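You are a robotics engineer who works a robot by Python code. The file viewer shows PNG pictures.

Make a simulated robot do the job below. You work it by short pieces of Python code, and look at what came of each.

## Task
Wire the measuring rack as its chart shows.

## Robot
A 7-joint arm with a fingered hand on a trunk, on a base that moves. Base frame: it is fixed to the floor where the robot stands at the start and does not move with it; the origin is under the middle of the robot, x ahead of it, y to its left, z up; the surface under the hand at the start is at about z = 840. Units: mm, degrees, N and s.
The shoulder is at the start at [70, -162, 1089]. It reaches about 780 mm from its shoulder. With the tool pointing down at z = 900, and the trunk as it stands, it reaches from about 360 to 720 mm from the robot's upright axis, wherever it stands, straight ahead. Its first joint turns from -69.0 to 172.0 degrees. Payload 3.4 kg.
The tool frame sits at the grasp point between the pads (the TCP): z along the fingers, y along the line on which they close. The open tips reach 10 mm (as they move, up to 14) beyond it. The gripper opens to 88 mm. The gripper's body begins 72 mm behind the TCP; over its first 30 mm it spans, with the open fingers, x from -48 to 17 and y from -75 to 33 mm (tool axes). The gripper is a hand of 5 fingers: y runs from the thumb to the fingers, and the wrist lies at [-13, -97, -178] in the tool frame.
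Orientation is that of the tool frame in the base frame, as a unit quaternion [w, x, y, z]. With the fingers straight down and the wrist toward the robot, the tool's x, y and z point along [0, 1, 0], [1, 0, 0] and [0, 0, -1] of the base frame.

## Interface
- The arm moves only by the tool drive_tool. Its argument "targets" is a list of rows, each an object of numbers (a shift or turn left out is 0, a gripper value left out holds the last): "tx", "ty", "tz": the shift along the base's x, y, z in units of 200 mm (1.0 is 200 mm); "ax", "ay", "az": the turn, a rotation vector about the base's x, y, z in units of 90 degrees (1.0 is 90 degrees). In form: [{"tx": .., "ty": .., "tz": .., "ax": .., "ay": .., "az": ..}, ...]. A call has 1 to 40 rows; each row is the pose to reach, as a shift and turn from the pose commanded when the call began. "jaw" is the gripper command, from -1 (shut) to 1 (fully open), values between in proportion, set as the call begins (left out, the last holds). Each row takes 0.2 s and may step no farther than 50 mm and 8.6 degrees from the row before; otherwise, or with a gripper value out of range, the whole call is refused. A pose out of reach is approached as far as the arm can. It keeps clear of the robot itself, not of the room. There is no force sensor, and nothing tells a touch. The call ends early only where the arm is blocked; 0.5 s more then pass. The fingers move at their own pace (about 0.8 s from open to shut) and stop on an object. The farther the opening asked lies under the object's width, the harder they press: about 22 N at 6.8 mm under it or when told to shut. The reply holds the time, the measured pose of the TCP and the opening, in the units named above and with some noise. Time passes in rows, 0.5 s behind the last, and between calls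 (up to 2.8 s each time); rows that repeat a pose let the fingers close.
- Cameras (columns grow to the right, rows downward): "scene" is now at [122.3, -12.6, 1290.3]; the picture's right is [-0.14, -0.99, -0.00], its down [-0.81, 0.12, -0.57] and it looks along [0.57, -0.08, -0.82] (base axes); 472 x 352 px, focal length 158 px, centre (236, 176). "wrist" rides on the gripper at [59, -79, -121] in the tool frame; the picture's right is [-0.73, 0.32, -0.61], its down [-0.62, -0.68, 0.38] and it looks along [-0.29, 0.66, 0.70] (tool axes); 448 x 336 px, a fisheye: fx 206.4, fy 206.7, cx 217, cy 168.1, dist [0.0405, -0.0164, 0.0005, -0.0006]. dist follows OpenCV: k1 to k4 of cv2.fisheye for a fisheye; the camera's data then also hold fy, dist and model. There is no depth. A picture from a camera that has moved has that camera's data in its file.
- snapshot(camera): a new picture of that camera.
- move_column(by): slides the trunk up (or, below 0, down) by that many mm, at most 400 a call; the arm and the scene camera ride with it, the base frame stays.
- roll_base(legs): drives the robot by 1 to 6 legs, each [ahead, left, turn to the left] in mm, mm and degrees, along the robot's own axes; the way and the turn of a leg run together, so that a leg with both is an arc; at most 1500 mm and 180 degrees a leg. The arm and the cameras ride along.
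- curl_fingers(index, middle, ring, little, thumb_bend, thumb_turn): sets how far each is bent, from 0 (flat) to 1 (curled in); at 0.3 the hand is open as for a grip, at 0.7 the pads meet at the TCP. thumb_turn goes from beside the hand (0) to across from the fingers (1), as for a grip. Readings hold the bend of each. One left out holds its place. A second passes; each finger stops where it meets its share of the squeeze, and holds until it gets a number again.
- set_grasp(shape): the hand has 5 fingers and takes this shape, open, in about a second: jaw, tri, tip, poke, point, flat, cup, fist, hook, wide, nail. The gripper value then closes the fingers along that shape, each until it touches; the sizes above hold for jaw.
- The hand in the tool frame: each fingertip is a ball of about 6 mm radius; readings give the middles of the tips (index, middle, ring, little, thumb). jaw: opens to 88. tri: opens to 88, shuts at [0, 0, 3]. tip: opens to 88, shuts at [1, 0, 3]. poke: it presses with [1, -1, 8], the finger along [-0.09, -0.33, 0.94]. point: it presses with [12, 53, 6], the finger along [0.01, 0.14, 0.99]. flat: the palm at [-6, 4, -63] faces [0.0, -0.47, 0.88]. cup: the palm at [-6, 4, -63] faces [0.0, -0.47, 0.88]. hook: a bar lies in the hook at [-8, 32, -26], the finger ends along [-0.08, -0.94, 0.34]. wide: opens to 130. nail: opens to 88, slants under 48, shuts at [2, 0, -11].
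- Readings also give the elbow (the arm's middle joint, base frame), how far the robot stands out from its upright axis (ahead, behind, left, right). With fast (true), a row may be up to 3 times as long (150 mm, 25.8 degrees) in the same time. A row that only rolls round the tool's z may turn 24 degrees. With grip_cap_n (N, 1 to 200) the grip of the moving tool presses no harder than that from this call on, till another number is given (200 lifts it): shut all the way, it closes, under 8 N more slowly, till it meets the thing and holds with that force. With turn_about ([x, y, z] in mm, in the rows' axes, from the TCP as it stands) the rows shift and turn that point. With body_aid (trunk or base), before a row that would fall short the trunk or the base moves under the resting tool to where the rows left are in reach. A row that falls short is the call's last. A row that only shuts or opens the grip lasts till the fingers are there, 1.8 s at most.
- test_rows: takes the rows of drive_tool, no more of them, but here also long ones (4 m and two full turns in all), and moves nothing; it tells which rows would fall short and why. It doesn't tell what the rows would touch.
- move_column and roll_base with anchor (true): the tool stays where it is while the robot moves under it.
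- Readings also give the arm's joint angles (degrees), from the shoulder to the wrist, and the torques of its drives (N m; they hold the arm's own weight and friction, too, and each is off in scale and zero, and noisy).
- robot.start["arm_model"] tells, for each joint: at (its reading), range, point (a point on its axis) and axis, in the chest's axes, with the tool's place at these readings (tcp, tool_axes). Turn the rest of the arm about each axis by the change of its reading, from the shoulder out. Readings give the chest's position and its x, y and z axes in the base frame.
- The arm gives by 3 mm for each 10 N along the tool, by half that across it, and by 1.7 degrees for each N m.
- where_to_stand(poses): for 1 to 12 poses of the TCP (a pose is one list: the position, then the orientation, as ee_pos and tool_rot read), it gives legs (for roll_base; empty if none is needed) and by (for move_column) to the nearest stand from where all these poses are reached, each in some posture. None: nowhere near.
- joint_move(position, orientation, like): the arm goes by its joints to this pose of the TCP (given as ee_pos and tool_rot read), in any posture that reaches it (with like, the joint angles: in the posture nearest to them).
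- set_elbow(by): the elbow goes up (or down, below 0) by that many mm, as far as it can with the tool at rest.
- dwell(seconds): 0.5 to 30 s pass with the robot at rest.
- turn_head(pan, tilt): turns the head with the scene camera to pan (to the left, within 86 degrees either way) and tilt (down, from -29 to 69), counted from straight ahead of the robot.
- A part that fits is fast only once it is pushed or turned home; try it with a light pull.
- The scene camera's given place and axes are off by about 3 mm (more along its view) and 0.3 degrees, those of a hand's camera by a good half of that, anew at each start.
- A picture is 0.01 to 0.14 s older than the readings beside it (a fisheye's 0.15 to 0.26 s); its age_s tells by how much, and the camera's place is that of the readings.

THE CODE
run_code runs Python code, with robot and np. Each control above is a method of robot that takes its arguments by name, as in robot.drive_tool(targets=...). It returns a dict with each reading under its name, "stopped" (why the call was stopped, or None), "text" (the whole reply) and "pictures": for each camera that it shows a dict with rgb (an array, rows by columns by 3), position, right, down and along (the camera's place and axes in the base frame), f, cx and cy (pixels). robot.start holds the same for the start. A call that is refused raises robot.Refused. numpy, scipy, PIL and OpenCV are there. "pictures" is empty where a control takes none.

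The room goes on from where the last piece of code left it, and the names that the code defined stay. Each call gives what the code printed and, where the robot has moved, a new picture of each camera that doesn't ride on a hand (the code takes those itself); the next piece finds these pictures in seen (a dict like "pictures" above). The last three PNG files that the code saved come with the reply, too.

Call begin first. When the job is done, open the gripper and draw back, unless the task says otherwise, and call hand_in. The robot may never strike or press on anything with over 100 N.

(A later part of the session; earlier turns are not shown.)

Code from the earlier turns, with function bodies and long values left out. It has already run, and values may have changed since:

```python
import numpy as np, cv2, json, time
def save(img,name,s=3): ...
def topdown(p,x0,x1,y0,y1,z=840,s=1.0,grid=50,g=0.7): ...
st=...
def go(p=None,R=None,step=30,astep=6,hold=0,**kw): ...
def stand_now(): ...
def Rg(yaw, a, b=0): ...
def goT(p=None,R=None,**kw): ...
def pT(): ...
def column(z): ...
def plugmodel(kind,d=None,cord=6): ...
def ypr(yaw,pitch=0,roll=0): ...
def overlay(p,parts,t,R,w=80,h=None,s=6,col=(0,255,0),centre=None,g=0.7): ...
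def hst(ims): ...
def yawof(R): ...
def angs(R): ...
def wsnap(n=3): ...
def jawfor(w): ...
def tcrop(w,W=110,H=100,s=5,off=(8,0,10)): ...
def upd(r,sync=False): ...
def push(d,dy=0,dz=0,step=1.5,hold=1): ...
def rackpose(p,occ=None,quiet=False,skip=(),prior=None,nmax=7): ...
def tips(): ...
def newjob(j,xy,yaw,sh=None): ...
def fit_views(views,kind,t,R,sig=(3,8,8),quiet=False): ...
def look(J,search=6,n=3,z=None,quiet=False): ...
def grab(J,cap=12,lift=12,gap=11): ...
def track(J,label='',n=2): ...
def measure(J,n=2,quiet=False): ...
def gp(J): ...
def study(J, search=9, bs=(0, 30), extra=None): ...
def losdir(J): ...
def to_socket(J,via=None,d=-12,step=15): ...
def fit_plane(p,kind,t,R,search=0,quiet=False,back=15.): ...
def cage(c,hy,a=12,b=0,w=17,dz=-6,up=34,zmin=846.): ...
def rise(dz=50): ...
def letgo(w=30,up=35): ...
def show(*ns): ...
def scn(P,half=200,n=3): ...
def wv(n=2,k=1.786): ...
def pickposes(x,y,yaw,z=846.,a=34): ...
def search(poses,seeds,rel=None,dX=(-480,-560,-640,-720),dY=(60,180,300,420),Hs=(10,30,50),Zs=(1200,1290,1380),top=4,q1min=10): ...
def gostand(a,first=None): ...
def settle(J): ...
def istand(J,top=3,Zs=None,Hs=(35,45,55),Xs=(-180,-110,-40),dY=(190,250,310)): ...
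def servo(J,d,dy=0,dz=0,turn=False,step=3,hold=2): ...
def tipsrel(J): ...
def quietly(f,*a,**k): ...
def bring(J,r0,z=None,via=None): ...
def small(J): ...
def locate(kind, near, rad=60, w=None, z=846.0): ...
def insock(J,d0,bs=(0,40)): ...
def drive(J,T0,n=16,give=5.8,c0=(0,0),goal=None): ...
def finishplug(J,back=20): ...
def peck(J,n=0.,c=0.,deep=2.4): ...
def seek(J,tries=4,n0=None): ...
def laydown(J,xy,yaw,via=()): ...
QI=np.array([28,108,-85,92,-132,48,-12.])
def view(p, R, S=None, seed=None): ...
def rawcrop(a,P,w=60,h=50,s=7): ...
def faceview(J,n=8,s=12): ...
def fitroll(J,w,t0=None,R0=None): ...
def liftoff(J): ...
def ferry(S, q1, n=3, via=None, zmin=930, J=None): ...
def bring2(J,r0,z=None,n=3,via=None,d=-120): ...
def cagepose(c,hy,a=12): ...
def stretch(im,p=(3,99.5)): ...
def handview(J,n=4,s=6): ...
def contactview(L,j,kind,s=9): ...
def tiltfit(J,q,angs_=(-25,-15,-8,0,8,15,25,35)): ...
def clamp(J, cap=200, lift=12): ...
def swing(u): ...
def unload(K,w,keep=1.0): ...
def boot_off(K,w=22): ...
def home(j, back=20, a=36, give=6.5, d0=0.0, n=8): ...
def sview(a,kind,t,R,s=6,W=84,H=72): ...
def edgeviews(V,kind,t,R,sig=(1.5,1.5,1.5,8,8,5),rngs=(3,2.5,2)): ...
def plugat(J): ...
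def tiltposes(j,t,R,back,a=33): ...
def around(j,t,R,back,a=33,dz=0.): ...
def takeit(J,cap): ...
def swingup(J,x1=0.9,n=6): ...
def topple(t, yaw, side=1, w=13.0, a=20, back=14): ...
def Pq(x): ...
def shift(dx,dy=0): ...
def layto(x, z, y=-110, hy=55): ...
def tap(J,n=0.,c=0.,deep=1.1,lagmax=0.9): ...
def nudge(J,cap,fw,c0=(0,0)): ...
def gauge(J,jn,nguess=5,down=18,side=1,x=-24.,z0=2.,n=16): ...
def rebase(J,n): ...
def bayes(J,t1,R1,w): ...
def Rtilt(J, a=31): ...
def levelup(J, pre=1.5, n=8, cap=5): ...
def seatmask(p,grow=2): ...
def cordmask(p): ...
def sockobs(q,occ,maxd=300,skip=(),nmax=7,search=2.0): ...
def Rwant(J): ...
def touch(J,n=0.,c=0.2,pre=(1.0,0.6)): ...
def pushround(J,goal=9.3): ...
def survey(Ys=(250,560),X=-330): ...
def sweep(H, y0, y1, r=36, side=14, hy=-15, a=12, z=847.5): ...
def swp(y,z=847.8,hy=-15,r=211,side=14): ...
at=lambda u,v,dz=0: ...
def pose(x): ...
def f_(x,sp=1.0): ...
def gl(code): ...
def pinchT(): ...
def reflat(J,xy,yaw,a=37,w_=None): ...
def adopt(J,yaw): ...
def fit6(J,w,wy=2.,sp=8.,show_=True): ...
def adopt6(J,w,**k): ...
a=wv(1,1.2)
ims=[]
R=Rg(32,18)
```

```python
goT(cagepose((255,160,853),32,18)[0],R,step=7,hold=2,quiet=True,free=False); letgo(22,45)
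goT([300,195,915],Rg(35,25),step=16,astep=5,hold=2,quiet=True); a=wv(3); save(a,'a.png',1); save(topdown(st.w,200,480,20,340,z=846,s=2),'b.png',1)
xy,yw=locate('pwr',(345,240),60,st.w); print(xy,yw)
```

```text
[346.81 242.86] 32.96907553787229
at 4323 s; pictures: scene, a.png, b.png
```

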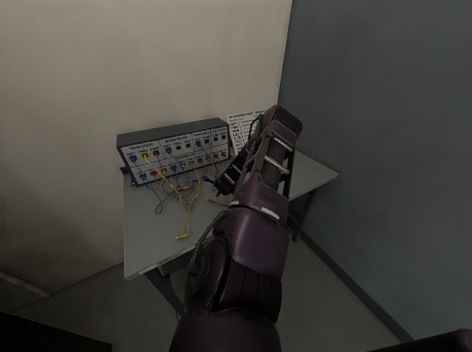

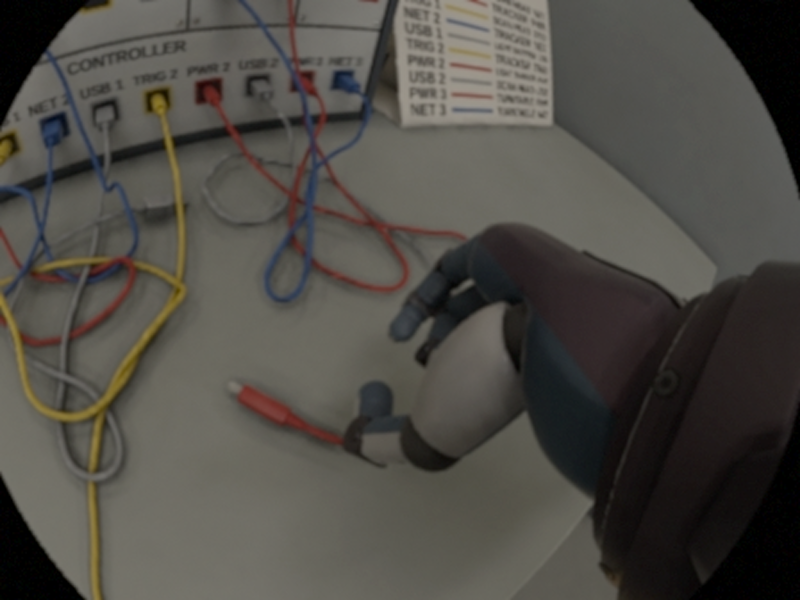

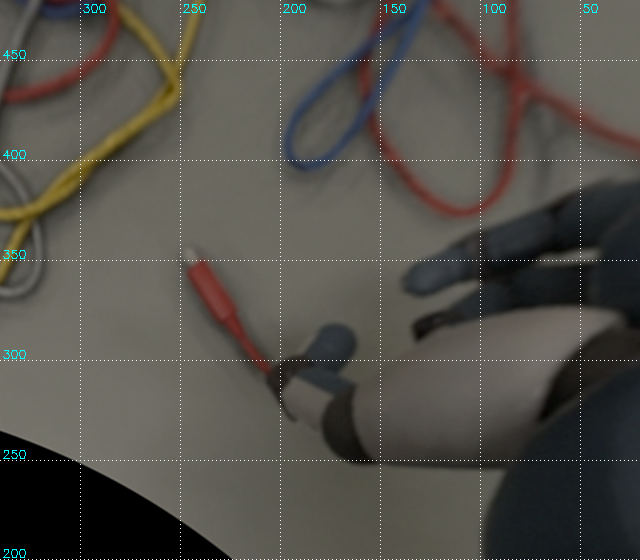

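```python
P=pickposes(347,243,33)[:2]+pickposes(347,243,33,a=19)[2:]
r=search(P,[QI],dX=(-660,-720,-780),dY=(100,170,240),Hs=(55,65,75),Zs=(1170,1200),top=3); gostand(r[0])
J=newjob(19,xy,yw,'nail'); J.hy=None; im=study(J,8); settle(J); print(J.t.round(1),np.round(angs(J.R),1),J.off.round(1),st.q.round()); save(im,'a.png',1)
J.back=18; J.zc=846.0; J.ang_a=19; ims=grab(J,cap=5,lift=8); J.atilt=33; save(hst(ims),'b.png',1)
```

```text
18.0 58 (-458, 319, 55, 1200) [ 30  84 -60  47 -74  39 -93] [  51   81  -68   61 -129   62  -67]
15.4 58 (-458, 389, 55, 1170) [  34   88  -72   37  -51   41 -113] [  33   90  -53   60 -121   56  -74]
14.5 58 (-458, 319, 55, 1170) [ 28  88 -57  51 -76  41 -90] [  48   83  -59   63 -131   67  -70]
stand [-459.  316.   55. 1203.] tcp [314. 207. 948.] q [ 42.  92. -65.  56. -80.  46. -87.]
views [345.6 240.3 845.3] [33.3  0.4  0. ] pinch z 845.2
fit pwr [345.3 240.5 846.2] [33.1  0.   0. ] rms 4.0
[345.3 240.5 846.2] [33.1  0.   0. ] [-0.7 -0.5  0.4] [  35.   86.  -74.   71. -146.   43.  -27.]
off [-0.1 -0.4  0.1] shut ix [3.2, 6.9, -10.8] th [1.8, -14.8, -11.9] d 21.8 w 10.0
fit pwr [344.1 241.7 846.2] [35.7  0.   0. ] rms 9.5
pinch in plug [-18.    0.6   0.5] in-hand a 19.0
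lift trk [ 0.   0.2 -0.2] dp [0.1 0.3 0.8 0.4 0.4] rms 12 ix [3.2, 6.9, -10.8] th [1.8, -14.8, -11.5] d 21.8 w 9.3
at 4341 s; pictures: scene, a.png, b.png
```

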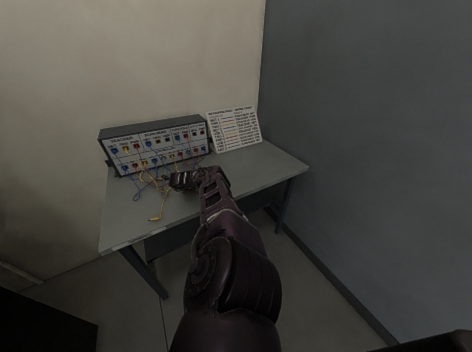

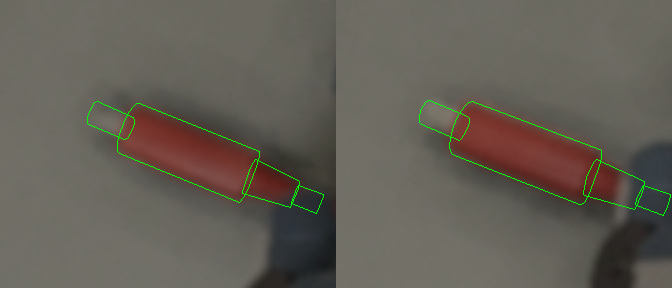

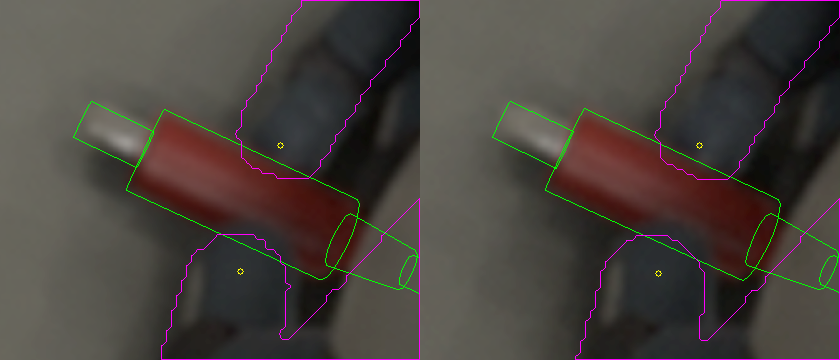

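```python
goT(pT()+[0,0,50],step=10,hold=1,quiet=True,free=False); track(J,'up')
r=istand(J,Xs=(-170,-130),dY=(235,280),Hs=(50,56),Zs=(1280,1310))
bring2(J,r[0],z=990,n=3,via=(350,60)); save(track(J,'there'),'a.png',1); save(wv(2),'b.png',1)
```

```text
up trk [0.2 0.4 1.4] dp [ 0.3  0.3  1.  -0.5  1.3] rms 12 ix [3.2, 6.9, -10.8] th [1.8, -14.8, -11.5] d 21.8 w 9.3
28.8 24 (-130, 282, 56, 1310) [  30  105  -92   91 -135   52    6] [  27   89  -76   53 -119   48  -26]
27.0 24 (-130, 282, 56, 1280) [  32  110  -90   94 -133   54    2] [  25   94  -72   58 -119   51  -27]
20.6 24 (-130, 282, 50, 1310) [  35  100  -86   91 -137   60   -1] [  38   83  -74   53 -129   56  -29]
leg 1 [335. 107. 992.] trk [0.4 0.1 0.9] dp [ 0.5  0.3  0.7 -0.5  0.6] rms 14 ix [2.7, 7.0, -10.2] th [1.8, -14.8, -11.5] d 21.9 w 6.3
leg 2 [387.  25. 993.] trk [ 0.5 -0.8  1.8] dp [ 0.5  0.4 -0.7 -0.3  2.2] rms 12 ix [3.8, 6.3, -9.9] th [2.1, -13.4, -11.3] d 19.8 w 5.9
leg 3 [496.   5. 996.] trk [ 0.7 -1.7  2.4] dp [ 0.5  0.7 -1.6 -0.7  2.6] rms 12 ix [3.8, 6.3, -9.9] th [2.1, -13.4, -11.3] d 19.8 w 4.5
[  28.  108.  -93.  100. -139.   54.   14.] [496.   5. 996.]
there trk [ 0.8 -1.6  2.2] dp [ 0.6  0.7 -1.5 -0.6  2.5] rms 12 ix [3.8, 6.3, -9.9] th [2.1, -13.4, -11.3] d 19.8 w 4.5
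at 4356 s; pictures: scene, a.png, b.png
```

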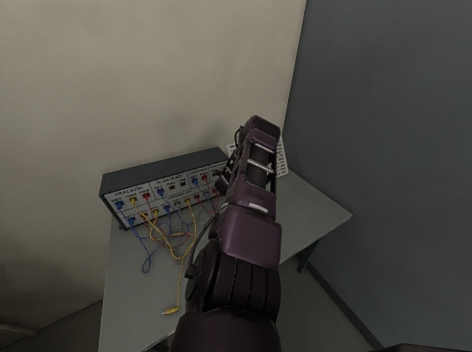

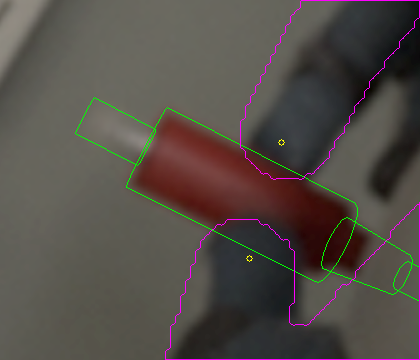

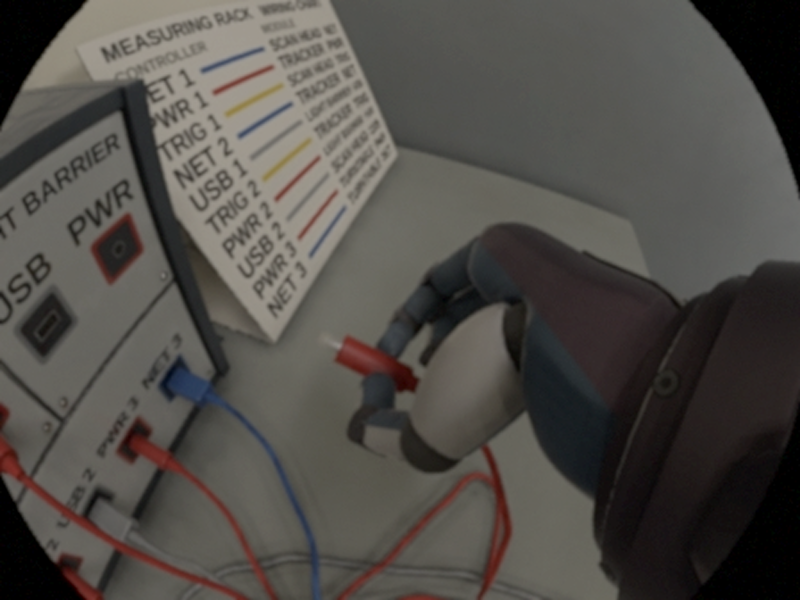

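```python
goT(pT()+[-20,-45,-50],Rg(0,25),step=9,astep=2,quiet=True,free=False); print(tips())
quietly(column,stand_now()[3]-75); print(tips(),pT().round())
R=Rg(-5,19); pl=np.array([st.last['fingertips'][0],st.last['fingertips'][4]]).mean(0)
goT(np.array([475,-45,866.])-R@pl,R,step=7,astep=3,hold=2,quiet=True,free=False); o=rackpose(wsnap(2),quiet=True)['off']; i0=track(J,'low')
goT(np.array([475,-45,849.])-R@pl-o,R,step=4,hold=2,quiet=True,free=False); i1=track(J,'down'); save(hst([i0,i1]),'a.png',1); print(o.round(1),st.q.round())
```

```text
ix [3.8, 6.3, -9.9] th [1.8, -13.9, -11.6] d 20.4 w 5.1
ix [3.8, 6.3, -9.9] th [1.8, -13.9, -11.6] d 20.4 w 5.1 [477. -40. 872.]
low trk [ 0.8 -2.1  2.4] dp [ 0.6  1.  -1.9 -0.7  2.5] rms 10 ix [3.8, 6.3, -9.9] th [2.1, -13.8, -11.2] d 20.2 w 4.1
down trk [ 1.  -2.1  0.3] dp [ 0.8  1.  -1.8  0.5  1.3] rms 9 ix [3.8, 6.3, -9.9] th [2.1, -13.8, -11.2] d 20.2 w 4.1
[ 0.7 -0.5 -0.4] [  23.   96. -101.   78. -119.   38.   -4.]
at 4362 s; pictures: scene, a.png
```

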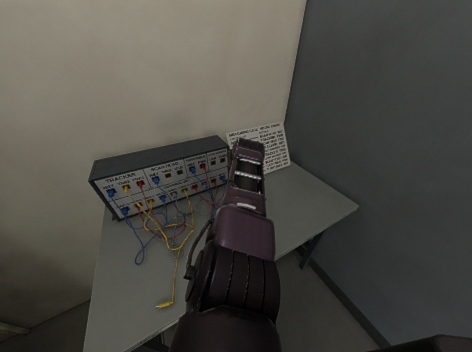

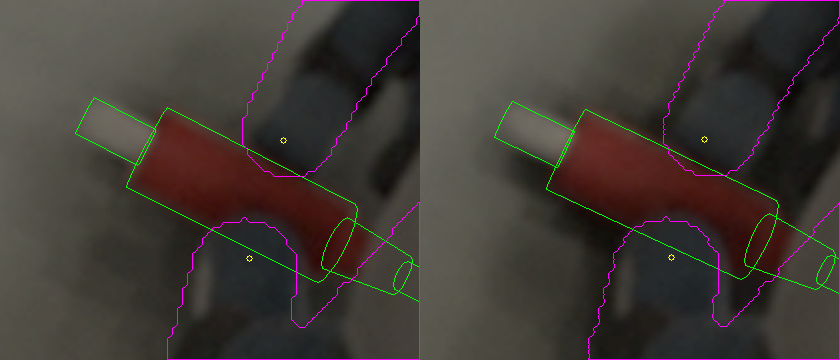

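```python
go(hold=5,jaw=jawfor(21),quiet=True,free=False); i0=tcrop(wsnap(2),s=4)
upd(robot.dwell(seconds=1.5),True); i1=tcrop(wsnap(2),s=4); print(tips()); save(hst([i0,i1]),'a.png',1); save(wv(2),'b.png',1)
```

```text
ix [2.0, 17.1, -11.1] th [1.3, -17.2, -11.9] d 34.3 w 21.7
at 4366 s; pictures: scene, a.png, b.png
```

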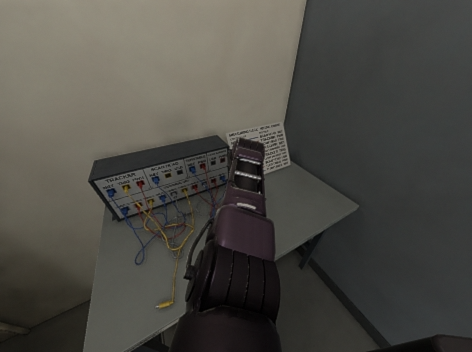

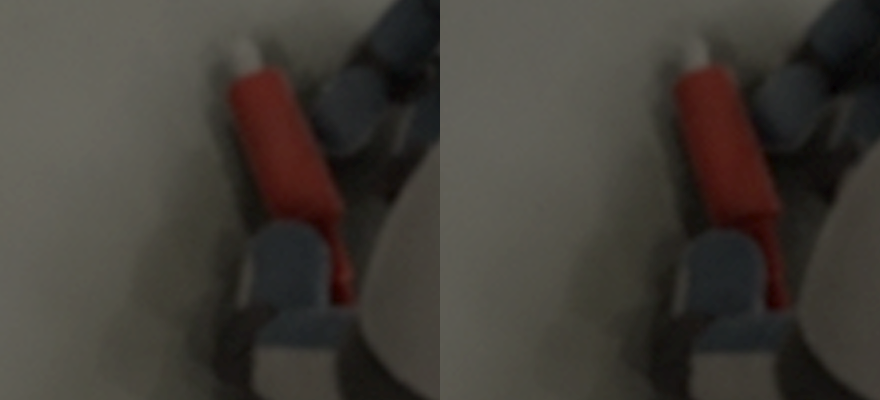

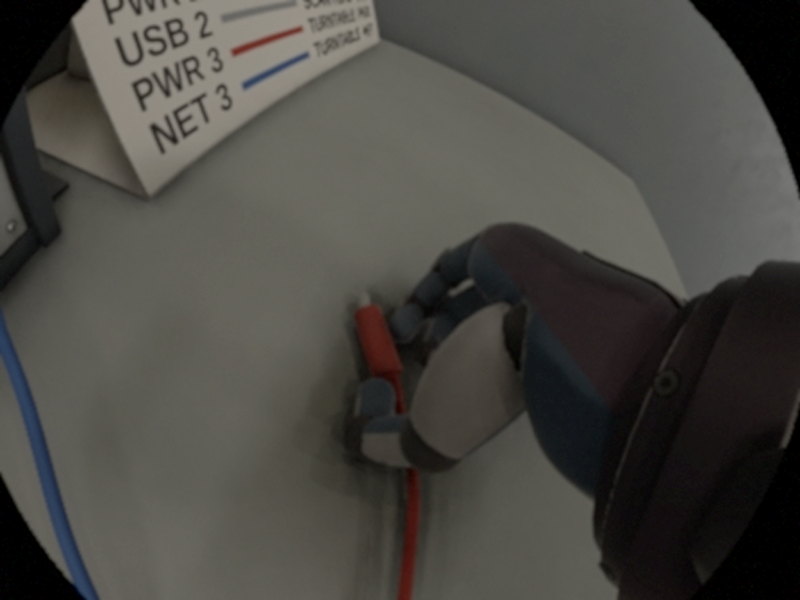

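```python
go(hold=2,jaw=jawfor(30),quiet=True,free=False); rise(40); goT([440,-10,990],Rg(0,28),step=18,astep=5,hold=2,quiet=True)
a=wv(3); save(a,'a.png',1); save(topdown(st.w,250,620,-180,200,z=846,s=2),'b.png',1)
xy,yw=locate('pwr',(490,-60),60,st.w); print(xy,yw)
```

```text
[489.74 -68.87] -69.4749652358922
at 4370 s; pictures: scene, a.png, b.png
```

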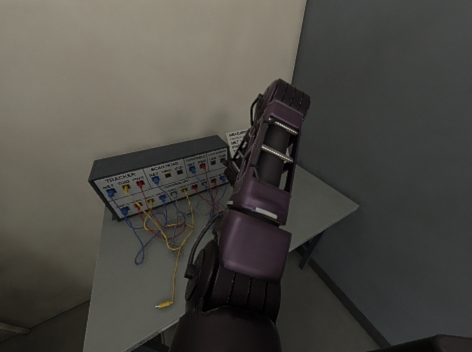

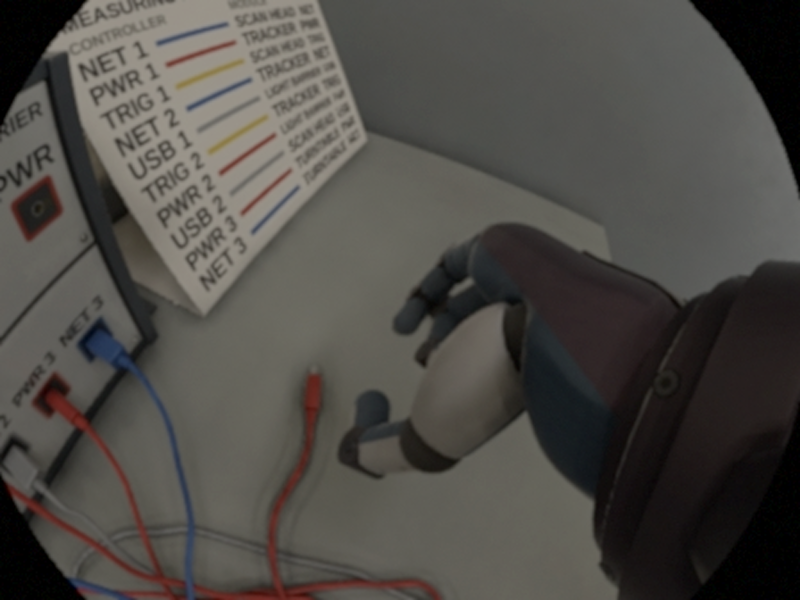

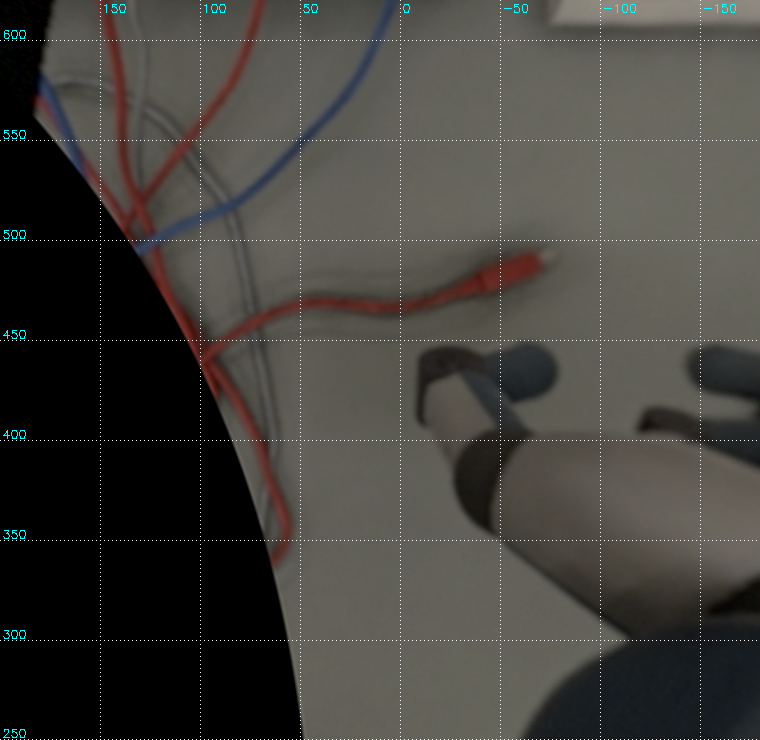

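```python
def pp19(x,y,yaw):
    c=np.array([x,y,846.]); Y_=ypr(yaw); return [(c+Y_@np.array([-44,-8,22]),Rg(yaw,24,0))]+pickposes(x,y,yaw,a=19)[2:]
for yw_ in (-69,-55):
    print(yw_); r=search(pp19(490,-69,yw_),[np.array([49,114,-105,65,-72,36,-40.]),st.q.copy()],dX=(-490,-560),dY=(400,480,560),Hs=(20,35,50),Zs=(1130,1200),top=3)
```

```text
-69
19.4 36 (-16, 358, 50, 1200) [ -9 104 -70  81 -69  59  10] [-11 111 -74  76 -53  59 -11]
18.7 36 (-16, 358, 50, 1200) [ -7 104 -71  81 -70  59  10] [-10 111 -75  76 -54  60 -10]
18.5 36 (-16, 358, 50, 1130) [-13 117 -72  88 -60  56   3] [-11 122 -77  80 -46  61 -18]
-55
24.7 54 (-22, 353, 50, 1200) [ -1 107 -78  91 -86  53  13] [ -3 114 -79  85 -69  53  -8]
26.3 54 (-22, 353, 50, 1200) [ -4 107 -77  91 -85  52  13] [ -5 114 -78  85 -68  52  -9]
15.9 54 (-22, 353, 50, 1130) [ -4 119 -78  98 -78  51   7] [ -3 125 -80  89 -62  55 -16]
at 4370 s; pictures: none, as the robot has not moved
```

```python
r=search(pp19(490,-69,-69),[np.array([-9,104,-70,81,-69,59,10.])],dX=(-490,),dY=(400,),Hs=(50,),Zs=(1200,),top=1); gostand(r[0])
def study2(J,search=8,a=24):
    V=[]; y=yawof(J.R); Y_=ypr(y); c=np.r_[J.t[:2],846.]
    for b in (22,0):
        goT(c+Y_@np.array([-36,-8,22 if b==0 else 30]),Rg(y,a,b),step=20,astep=6,hold=3,quiet=True); V.append(rackpose(wsnap(3),quiet=True))
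    J.off=V[-1]['off']; t,R=fit_plane(V[-1],J.kind,J.t,J.R,search=search,quiet=True); J.t,J.R=fit_views(V,J.kind,t,R); J.V=V; J.a=V[-1]
    return hst([overlay(a_,plugmodel(J.kind),J.t,J.R,84,72,4) for a_ in V])
J=newjob(19,xy,yw,'nail'); J.hy=None; im=study2(J); settle(J); print(J.t.round(1),np.round(angs(J.R),1),J.off.round(1),st.q.round()); save(im,'a.png',1); save(wv(2),'b.png',1)
```

```text
20.7 36 (-16, 358, 50, 1200) [-18 105 -65  81 -66  56   8] [-17 112 -72  76 -49  57 -13]
stand [ -15.  356.   50. 1200.] tcp [466. -35. 949.] q [-13. 119. -73.  89. -58.  56.   2.]
views [488.  -68.6 844.7] [-70.5  -0.4   0. ] pinch z 844.8
fit pwr [488.5 -68.1 846.2] [-70.6   0.    0. ] rms 3.4
[488.5 -68.1 846.2] [-70.6   0.    0. ] [ 0.6 -0.6 -0.8] [-15. 105. -67.  80. -66.  56.   7.]
at 4380 s; pictures: scene, a.png, b.png
```

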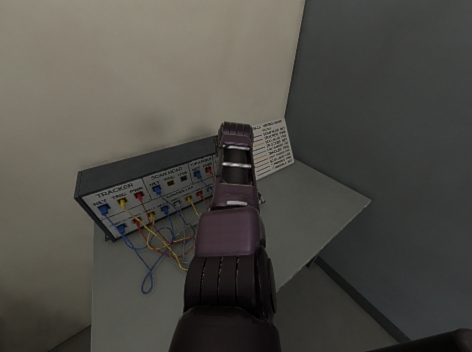

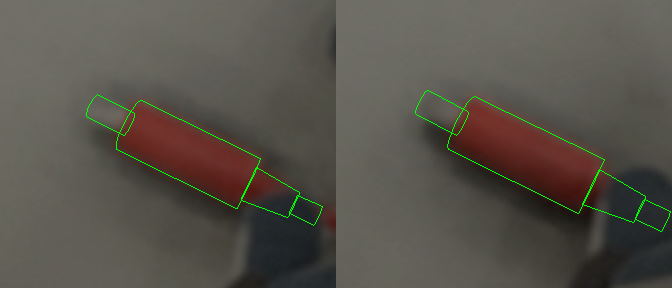

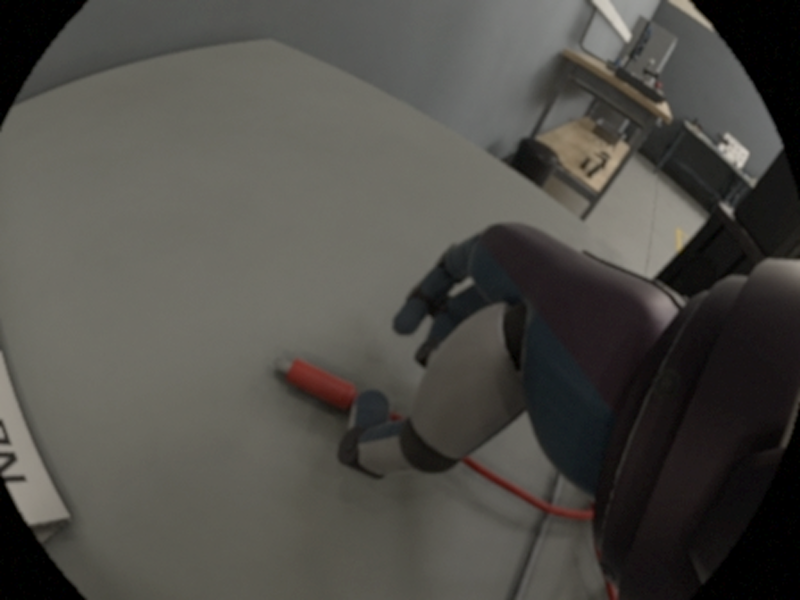

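```python
J.back=18; J.zc=844.7; J.ang_a=19; ims=grab(J,cap=5,lift=8); J.atilt=33
goT(pT()+[0,0,25],step=8,hold=2,quiet=True,free=False); ims.append(track(J,'up')); save(hst(ims),'a.png',1)
```

```text
off [ 0.2 -0.3 -0.6] shut ix [2.3, 6.9, -11.4] th [2.2, -12.9, -12.1] d 19.8 w 7.8
fit pwr [486.7 -68.8 846.2] [-70.3   0.    0. ] rms 8.7
pinch in plug [-17.8   0.2   0.1] in-hand a 19.0
lift trk [ 0.  -0.3 -2.6] dp [-0.1 -0.1 -0.6  2.5  0.1] rms 11 ix [2.8, 7.9, -10.1] th [2.0, -12.7, -11.2] d 20.6 w 6.9
up trk [-0.3 -0.  -1.8] dp [-0.3 -0.2 -0.3  2.   0.6] rms 12 ix [2.8, 7.9, -10.1] th [2.0, -12.7, -11.2] d 20.6 w 6.9
at 4388 s; pictures: scene, a.png
```

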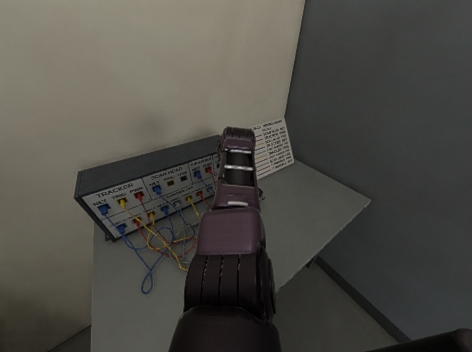

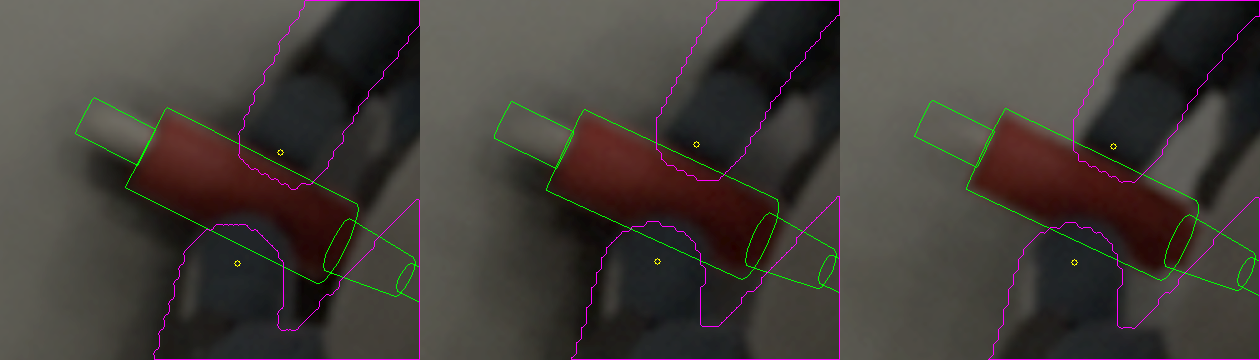

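```python
p,R=gp(J); o=np.array([0.2,-0.3,-0.6]); goT(p-o+[0,0,4],R,step=7,hold=1,quiet=True,free=False); goT(p-o,R,step=2,hold=2,quiet=True,free=False)
go(hold=4,jaw=jawfor(21),quiet=True,free=False); ims=[]
for dz in (0,-1.2,-2.4,-3.6):
    goT(p-o+[0,0,dz],R,step=2,hold=3,quiet=True,free=False); w=wsnap(3); print(dz,(pT()-p).round(1),tips(),np.round(st.last['joint torques'],1)); ims.append(stretch(tcrop(w,s=3)))
save(hst(ims),'a.png',1)
```

```text
0 [-0.2  0.3  0.6] ix [2.5, 17.2, -10.4] th [2.1, -17.4, -12.5] d 34.7 w 22.8 [ 1.5  9.6  0.3 -1.6  0.1 -0.3 -0. ]
-1.2 [-0.2  0.3 -0.6] ix [2.5, 17.2, -10.4] th [1.1, -17.6, -12.3] d 34.9 w 21.7 [ 1.4  8.8  0.6 -0.9  0.5 -0.5 -0. ]
-2.4 [-0.2  0.3 -1.8] ix [2.8, 17.3, -10.7] th [1.8, -16.7, -12.0] d 34.0 w 22.9 [ 1.6  7.7  0.  -0.8  0.4 -0.5 -0. ]
-3.6 [-0.2  0.3 -3. ] ix [2.0, 16.8, -11.5] th [1.8, -16.7, -12.0] d 33.5 w 21.4 [ 2.2  7.   0.5 -1.1  0.5 -0.7 -0.1]
at 4397 s; pictures: scene, a.png
```

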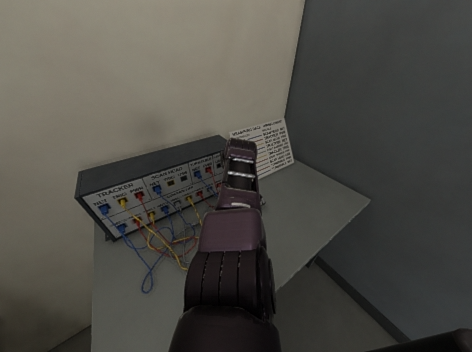

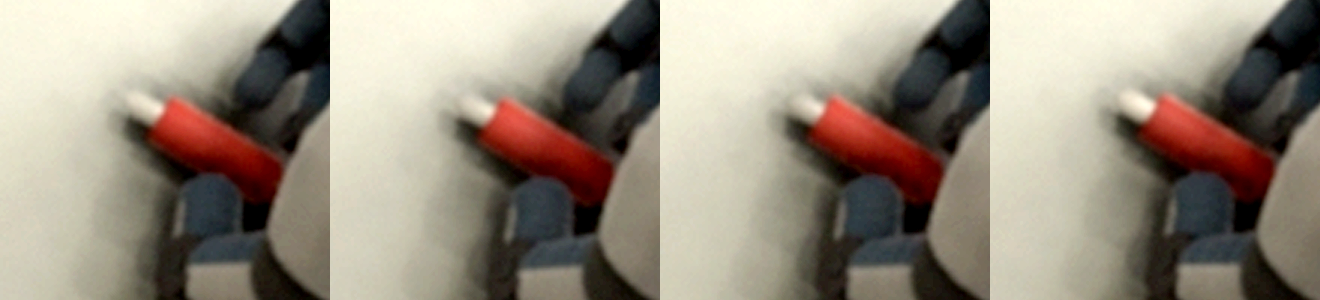

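```python
goT(p-o+[0,0,3],R,step=3,hold=1,quiet=True,free=False); goT(p-o+ypr(-70)@[-14,-4,22],step=8,hold=2,quiet=True,free=False,jaw=jawfor(26))
xy,yw=locate('pwr',(487,-64),40,wsnap(2)); print(xy,yw)
J=newjob(19,(486,-63),-75,'nail'); J.hy=None; im=look(J,search=8); print(J.t.round(1),np.round(angs(J.R),1),J.off.round(1))
J.back=18; J.zc=843.4; J.ang_a=19; J.b=-5; ims=grab(J,cap=5,lift=8); J.atilt=33
goT(pT()+[0,0,20],step=8,hold=2,quiet=True,free=False); ims.append(track(J,'up')); save(hst(ims),'a.png',1)
```

```text
[485.43 -68.74] -77.2061030274521
fit pwr [485.3 -69.  846. ] [-75.6   0.    0. ] rms 4.1
[485.3 -69.  846. ] [-75.6   0.    0. ] [-0.1 -0.  -0.4]
off [0.2 0.5 0.4] shut ix [3.2, 7.1, -10.2] th [3.1, -12.4, -12.7] d 19.7 w 8.2
fit pwr [486.  -69.6 846. ] [-75.2   0.    0. ] rms 9.4
pinch in plug [-17.2  -0.3  -0.8] in-hand a 19.2
lift trk [-0.3 -0.9 -5. ] dp [-0.5  0.  -1.3  3.7 -1.9] rms 12 ix [3.5, 8.3, -10.2] th [2.5, -13.0, -11.8] d 21.4 w 7.2
up trk [-0.2 -0.7 -1.1] dp [-0.3 -0.1 -1.   1.5  0.6] rms 13 ix [3.5, 8.3, -10.2] th [2.5, -13.0, -11.8] d 21.4 w 7.2
at 4407 s; pictures: scene, a.png
```

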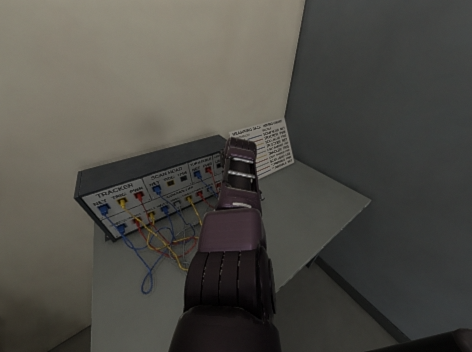

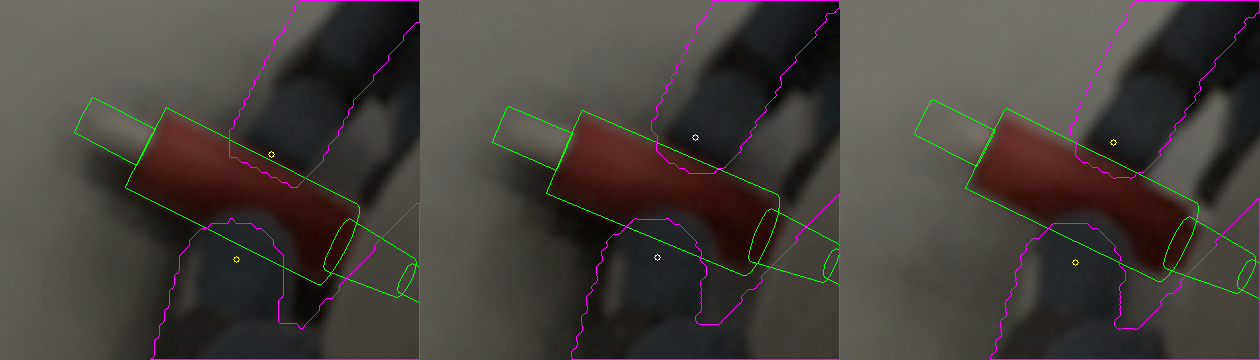

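```python
ims=[]; J.b=0; p0_=pT()
for y_,dp_ in ((-55,(0,5,6)),(-35,(0,12,12)),(-20,(-5,20,20))):
    goT(p0_+dp_,Rg(y_,22),step=8,astep=3.5,hold=2,quiet=True,free=False); ims.append(track(J,'yaw %d'%y_))
print(st.q.round()); save(hst(ims),'a.png',1); save(wv(2),'b.png',1)
```

```text
yaw -55 trk [ 0.1 -0.8 -0.2] dp [-0.1 -0.  -1.1  1.   1.1] rms 12 ix [3.5, 8.3, -10.2] th [2.5, -13.0, -11.8] d 21.4 w 7.2
yaw -35 trk [ 0.1 -0.8 -0.2] dp [-0.1 -0.  -1.1  1.   1.1] rms 13 ix [3.5, 8.3, -10.2] th [2.5, -13.0, -11.8] d 21.4 w 7.2
yaw -20 trk [-0.  -0.7  0.6] dp [-0.2 -0.1 -1.   0.6  1.6] rms 12 ix [3.5, 8.3, -10.2] th [2.5, -13.0, -11.8] d 21.4 w 7.2
[ -18.  114.  -78.  106. -132.   32.   34.]
at 4412 s; pictures: scene, a.png, b.png
```

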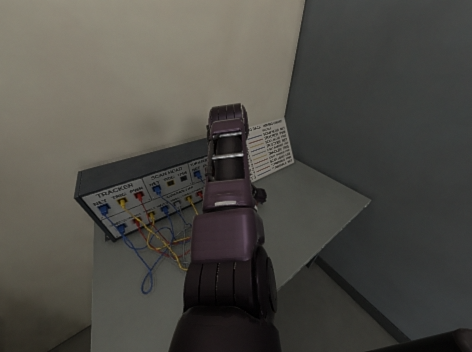

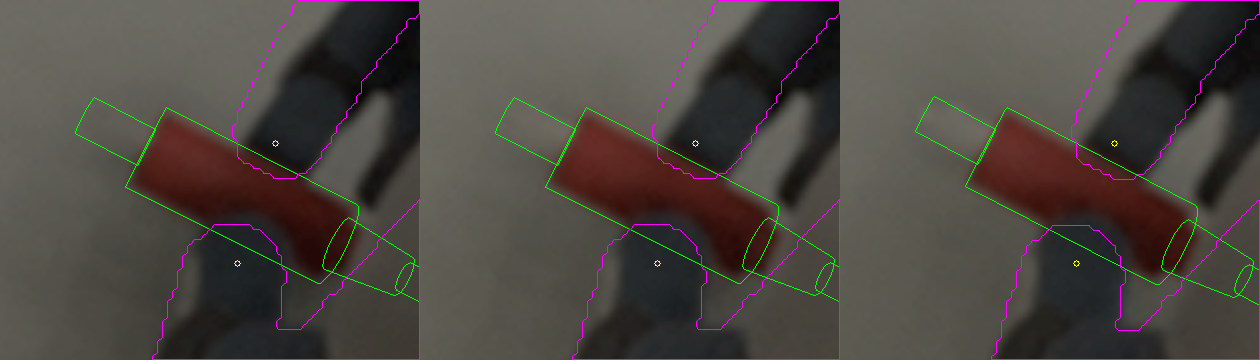

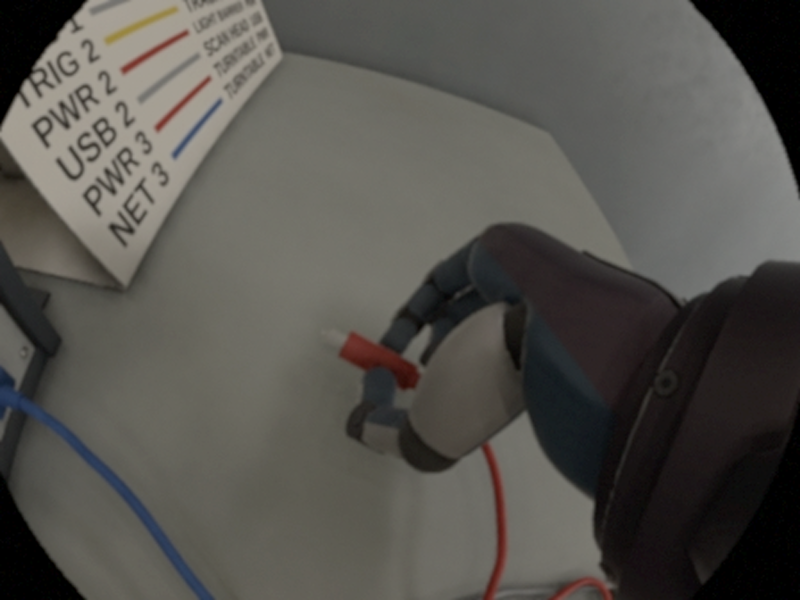

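```python
for n in ['touch','levelup','pushround','held']: show(n)
r=istand(J,Xs=(-130,),dY=(280,),Hs=(56,),Zs=(1310,))
bring2(J,r[0],z=930,n=2,via=(470,-30),d=-100); save(track(J,'there'),'a.png',1); save(wv(2),'b.png',1)
```

```text
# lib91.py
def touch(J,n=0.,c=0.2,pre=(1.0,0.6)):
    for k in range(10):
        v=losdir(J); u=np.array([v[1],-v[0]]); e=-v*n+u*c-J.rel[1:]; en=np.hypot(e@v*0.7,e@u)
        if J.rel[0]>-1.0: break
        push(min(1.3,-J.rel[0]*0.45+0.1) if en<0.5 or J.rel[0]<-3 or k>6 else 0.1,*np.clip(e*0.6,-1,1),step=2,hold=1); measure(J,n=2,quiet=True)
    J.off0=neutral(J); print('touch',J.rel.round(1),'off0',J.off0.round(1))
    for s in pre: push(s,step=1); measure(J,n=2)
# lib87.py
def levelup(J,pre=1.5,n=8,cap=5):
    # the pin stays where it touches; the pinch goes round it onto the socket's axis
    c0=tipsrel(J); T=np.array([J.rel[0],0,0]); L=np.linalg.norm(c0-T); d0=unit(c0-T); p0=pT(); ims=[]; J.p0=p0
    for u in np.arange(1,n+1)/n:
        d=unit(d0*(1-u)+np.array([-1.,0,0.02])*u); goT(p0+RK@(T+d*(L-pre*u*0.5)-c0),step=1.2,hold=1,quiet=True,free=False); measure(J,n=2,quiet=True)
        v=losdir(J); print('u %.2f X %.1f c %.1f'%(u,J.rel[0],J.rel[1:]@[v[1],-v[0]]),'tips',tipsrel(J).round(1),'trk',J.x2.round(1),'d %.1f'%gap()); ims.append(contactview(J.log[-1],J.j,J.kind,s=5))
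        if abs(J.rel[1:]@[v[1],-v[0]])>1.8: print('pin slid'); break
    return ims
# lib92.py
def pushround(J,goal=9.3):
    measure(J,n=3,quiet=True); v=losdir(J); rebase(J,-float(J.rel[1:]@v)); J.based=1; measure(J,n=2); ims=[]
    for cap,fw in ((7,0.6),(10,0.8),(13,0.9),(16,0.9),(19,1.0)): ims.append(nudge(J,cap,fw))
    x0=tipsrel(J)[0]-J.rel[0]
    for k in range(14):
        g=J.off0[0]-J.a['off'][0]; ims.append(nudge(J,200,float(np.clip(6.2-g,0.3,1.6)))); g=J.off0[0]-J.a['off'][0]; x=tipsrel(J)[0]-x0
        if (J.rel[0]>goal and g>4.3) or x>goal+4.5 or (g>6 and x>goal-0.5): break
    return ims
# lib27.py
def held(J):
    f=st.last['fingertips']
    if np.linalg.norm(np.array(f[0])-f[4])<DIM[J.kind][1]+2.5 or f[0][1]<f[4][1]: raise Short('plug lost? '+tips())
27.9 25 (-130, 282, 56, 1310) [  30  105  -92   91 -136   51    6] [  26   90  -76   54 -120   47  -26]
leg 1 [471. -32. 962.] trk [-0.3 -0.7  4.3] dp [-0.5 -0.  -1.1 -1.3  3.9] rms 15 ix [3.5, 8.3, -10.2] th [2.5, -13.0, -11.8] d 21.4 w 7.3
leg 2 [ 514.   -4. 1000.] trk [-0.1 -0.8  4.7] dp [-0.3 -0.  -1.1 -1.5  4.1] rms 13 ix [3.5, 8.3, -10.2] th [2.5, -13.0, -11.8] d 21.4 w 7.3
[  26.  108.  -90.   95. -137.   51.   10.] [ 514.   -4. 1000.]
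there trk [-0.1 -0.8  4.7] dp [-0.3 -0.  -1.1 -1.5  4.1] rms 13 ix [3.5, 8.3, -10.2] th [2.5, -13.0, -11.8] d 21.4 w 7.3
at 4421 s; pictures: scene, a.png, b.png
```

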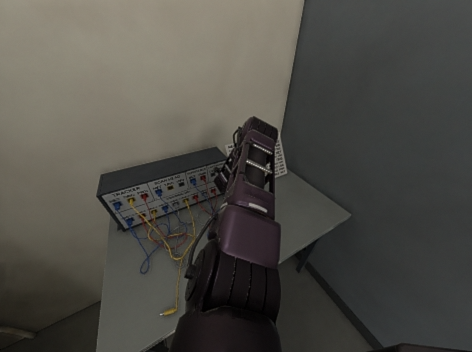

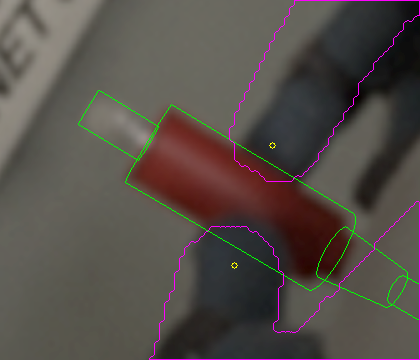

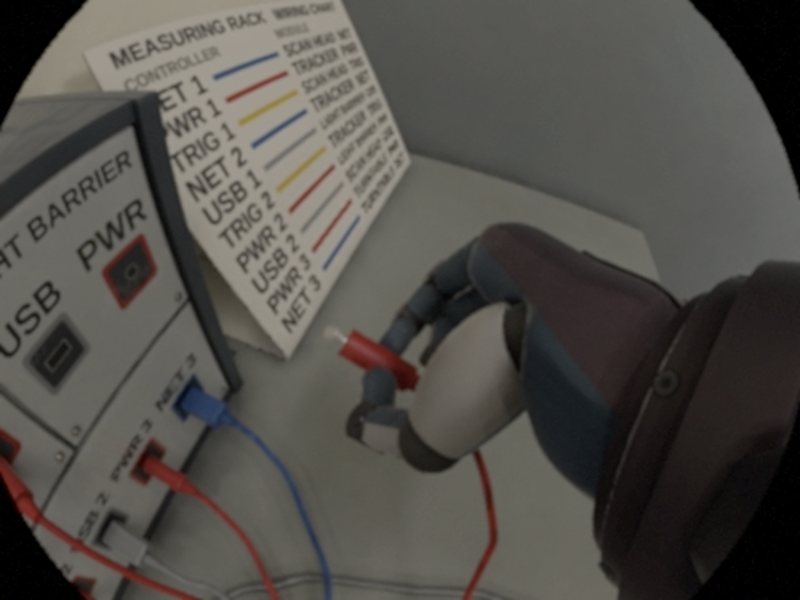

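```python
show('tap'); to_socket(J,d=-12); servo(J,-5,turn=False); measure(J)
touch(J,-0.7,0.2); save(contactview(J.log[-1],J.j,J.kind,s=8),'a.png',1); save(handview(J),'b.png',1.2); print(tips(),tipsrel(J).round(1))
```

```text
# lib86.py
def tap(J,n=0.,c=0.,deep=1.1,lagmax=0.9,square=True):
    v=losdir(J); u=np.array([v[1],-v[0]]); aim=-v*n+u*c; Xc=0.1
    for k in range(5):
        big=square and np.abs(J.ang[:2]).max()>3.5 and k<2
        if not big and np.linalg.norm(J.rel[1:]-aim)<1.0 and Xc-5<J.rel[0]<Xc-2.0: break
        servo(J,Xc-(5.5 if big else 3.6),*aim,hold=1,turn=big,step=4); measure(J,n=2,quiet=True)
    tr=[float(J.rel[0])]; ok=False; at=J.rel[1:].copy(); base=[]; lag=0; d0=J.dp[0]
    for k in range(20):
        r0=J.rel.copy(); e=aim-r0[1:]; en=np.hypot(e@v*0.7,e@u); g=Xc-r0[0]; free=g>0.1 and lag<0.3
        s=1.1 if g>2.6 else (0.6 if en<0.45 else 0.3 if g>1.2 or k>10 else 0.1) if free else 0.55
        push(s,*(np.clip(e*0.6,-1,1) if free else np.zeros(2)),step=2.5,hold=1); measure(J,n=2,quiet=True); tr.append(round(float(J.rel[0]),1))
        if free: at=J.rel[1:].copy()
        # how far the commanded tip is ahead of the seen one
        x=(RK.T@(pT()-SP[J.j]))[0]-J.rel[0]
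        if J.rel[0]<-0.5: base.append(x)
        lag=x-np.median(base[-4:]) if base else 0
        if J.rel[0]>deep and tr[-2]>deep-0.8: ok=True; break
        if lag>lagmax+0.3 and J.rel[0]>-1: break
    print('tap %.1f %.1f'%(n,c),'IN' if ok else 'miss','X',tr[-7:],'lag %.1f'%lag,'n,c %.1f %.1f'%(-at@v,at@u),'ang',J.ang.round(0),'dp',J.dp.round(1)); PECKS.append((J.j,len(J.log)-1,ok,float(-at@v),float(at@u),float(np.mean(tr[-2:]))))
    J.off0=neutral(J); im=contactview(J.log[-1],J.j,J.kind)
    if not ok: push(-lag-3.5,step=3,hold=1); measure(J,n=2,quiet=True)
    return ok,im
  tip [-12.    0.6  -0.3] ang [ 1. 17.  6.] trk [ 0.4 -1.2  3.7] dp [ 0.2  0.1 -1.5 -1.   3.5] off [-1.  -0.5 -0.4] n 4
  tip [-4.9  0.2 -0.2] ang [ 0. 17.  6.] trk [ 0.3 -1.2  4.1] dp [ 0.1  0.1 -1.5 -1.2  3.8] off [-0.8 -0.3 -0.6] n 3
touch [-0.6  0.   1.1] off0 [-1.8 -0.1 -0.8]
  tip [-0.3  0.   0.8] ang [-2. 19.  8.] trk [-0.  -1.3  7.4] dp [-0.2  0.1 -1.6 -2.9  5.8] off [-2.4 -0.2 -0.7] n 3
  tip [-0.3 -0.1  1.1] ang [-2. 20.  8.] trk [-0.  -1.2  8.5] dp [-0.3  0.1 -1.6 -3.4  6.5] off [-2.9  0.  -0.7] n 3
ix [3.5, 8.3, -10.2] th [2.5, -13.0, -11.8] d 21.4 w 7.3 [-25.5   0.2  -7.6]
at 4429 s; pictures: scene, a.png, b.png
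```

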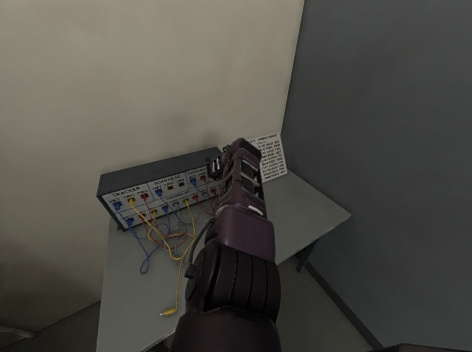

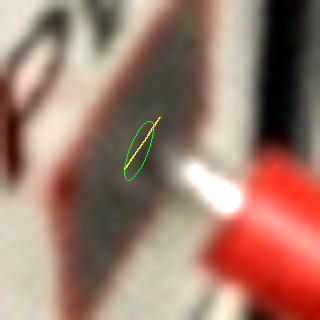

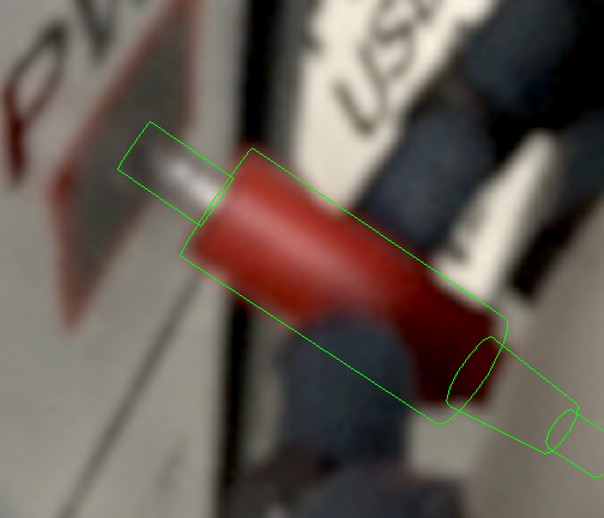

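```python
ims=levelup(J,n=6); save(hst(ims),'a.png',1); save(handview(J),'b.png',1.2); print(tips(),J.rel.round(1),J.ang.round(),J.a['off'].round(1))
```

```text
u 0.17 X 0.3 c -0.8 tips [-25.1  -0.2  -6.1] trk [-0.1 -1.4  5.8] d 21.4
u 0.33 X 0.2 c -0.7 tips [-25.4  -0.1  -4.5] trk [-0.1 -1.2  3.3] d 21.4
u 0.50 X 0.3 c -0.7 tips [-25.1  -0.1  -3. ] trk [-0.5 -1.2  1.1] d 21.4
u 0.67 X 0.3 c -0.8 tips [-25.3   0.3  -2.4] trk [-0.2 -1.2  1.2] d 21.4
u 0.83 X 0.7 c -0.9 tips [-24.5   0.1  -0.1] trk [-0.9 -1.7 -0.5] d 21.4
u 1.00 X 1.0 c -0.9 tips [-24.5  -0.3   0.9] trk [-0.8 -2.1 -2. ] d 21.4
ix [3.5, 8.3, -10.2] th [2.5, -13.0, -11.8] d 21.4 w 7.3 [1.  2.6 5.9] [ 4. 14.  4.] [-1.4 -0.3 -0.3]
at 4433 s; pictures: scene, a.png, b.png
```

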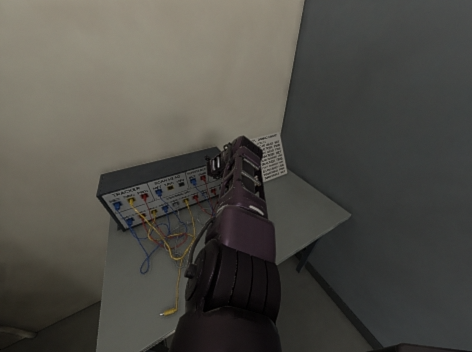

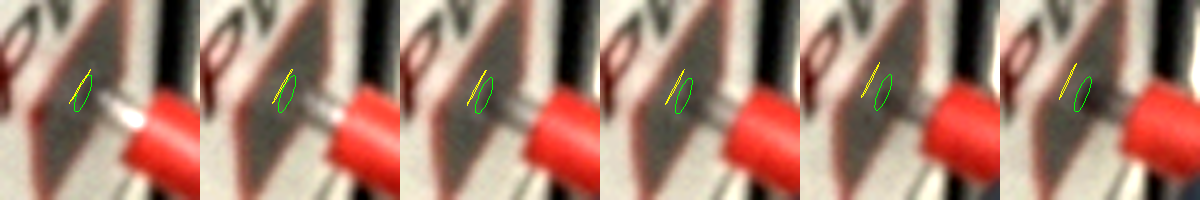

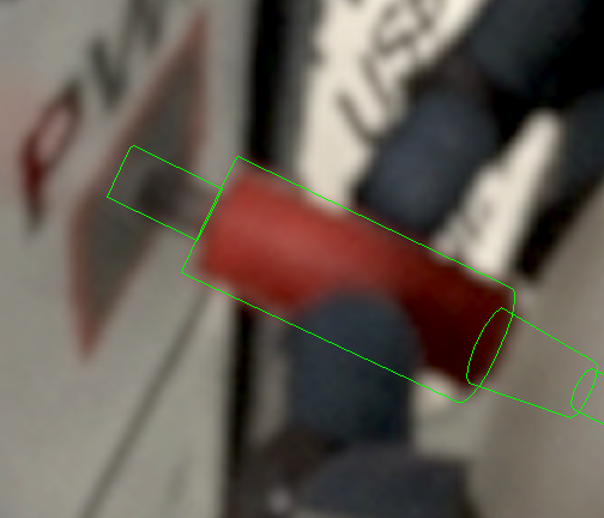

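```python
show('nudge')
push(0.4,0,1.6,step=1); measure(J,n=3); v=losdir(J); rebase(J,-float(J.rel[1:]@v)); J.based=1; measure(J,n=2); print(tipsrel(J).round(1)); save(handview(J),'b.png',1.2)
```

```text
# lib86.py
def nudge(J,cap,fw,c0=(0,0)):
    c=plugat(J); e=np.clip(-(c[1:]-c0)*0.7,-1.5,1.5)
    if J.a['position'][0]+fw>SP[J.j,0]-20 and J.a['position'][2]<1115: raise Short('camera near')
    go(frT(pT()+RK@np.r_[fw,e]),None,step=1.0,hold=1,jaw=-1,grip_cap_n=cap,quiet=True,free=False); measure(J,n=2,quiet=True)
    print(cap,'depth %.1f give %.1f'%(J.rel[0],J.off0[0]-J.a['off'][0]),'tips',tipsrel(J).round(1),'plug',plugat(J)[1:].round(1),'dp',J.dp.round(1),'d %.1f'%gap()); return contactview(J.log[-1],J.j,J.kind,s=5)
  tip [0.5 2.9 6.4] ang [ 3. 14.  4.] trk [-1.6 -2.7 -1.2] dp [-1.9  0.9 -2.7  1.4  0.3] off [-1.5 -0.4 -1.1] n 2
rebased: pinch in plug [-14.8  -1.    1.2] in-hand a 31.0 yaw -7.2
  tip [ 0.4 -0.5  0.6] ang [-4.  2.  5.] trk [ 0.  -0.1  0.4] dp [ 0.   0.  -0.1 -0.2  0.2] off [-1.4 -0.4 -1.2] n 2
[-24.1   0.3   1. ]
at 4434 s; pictures: scene, b.png
```

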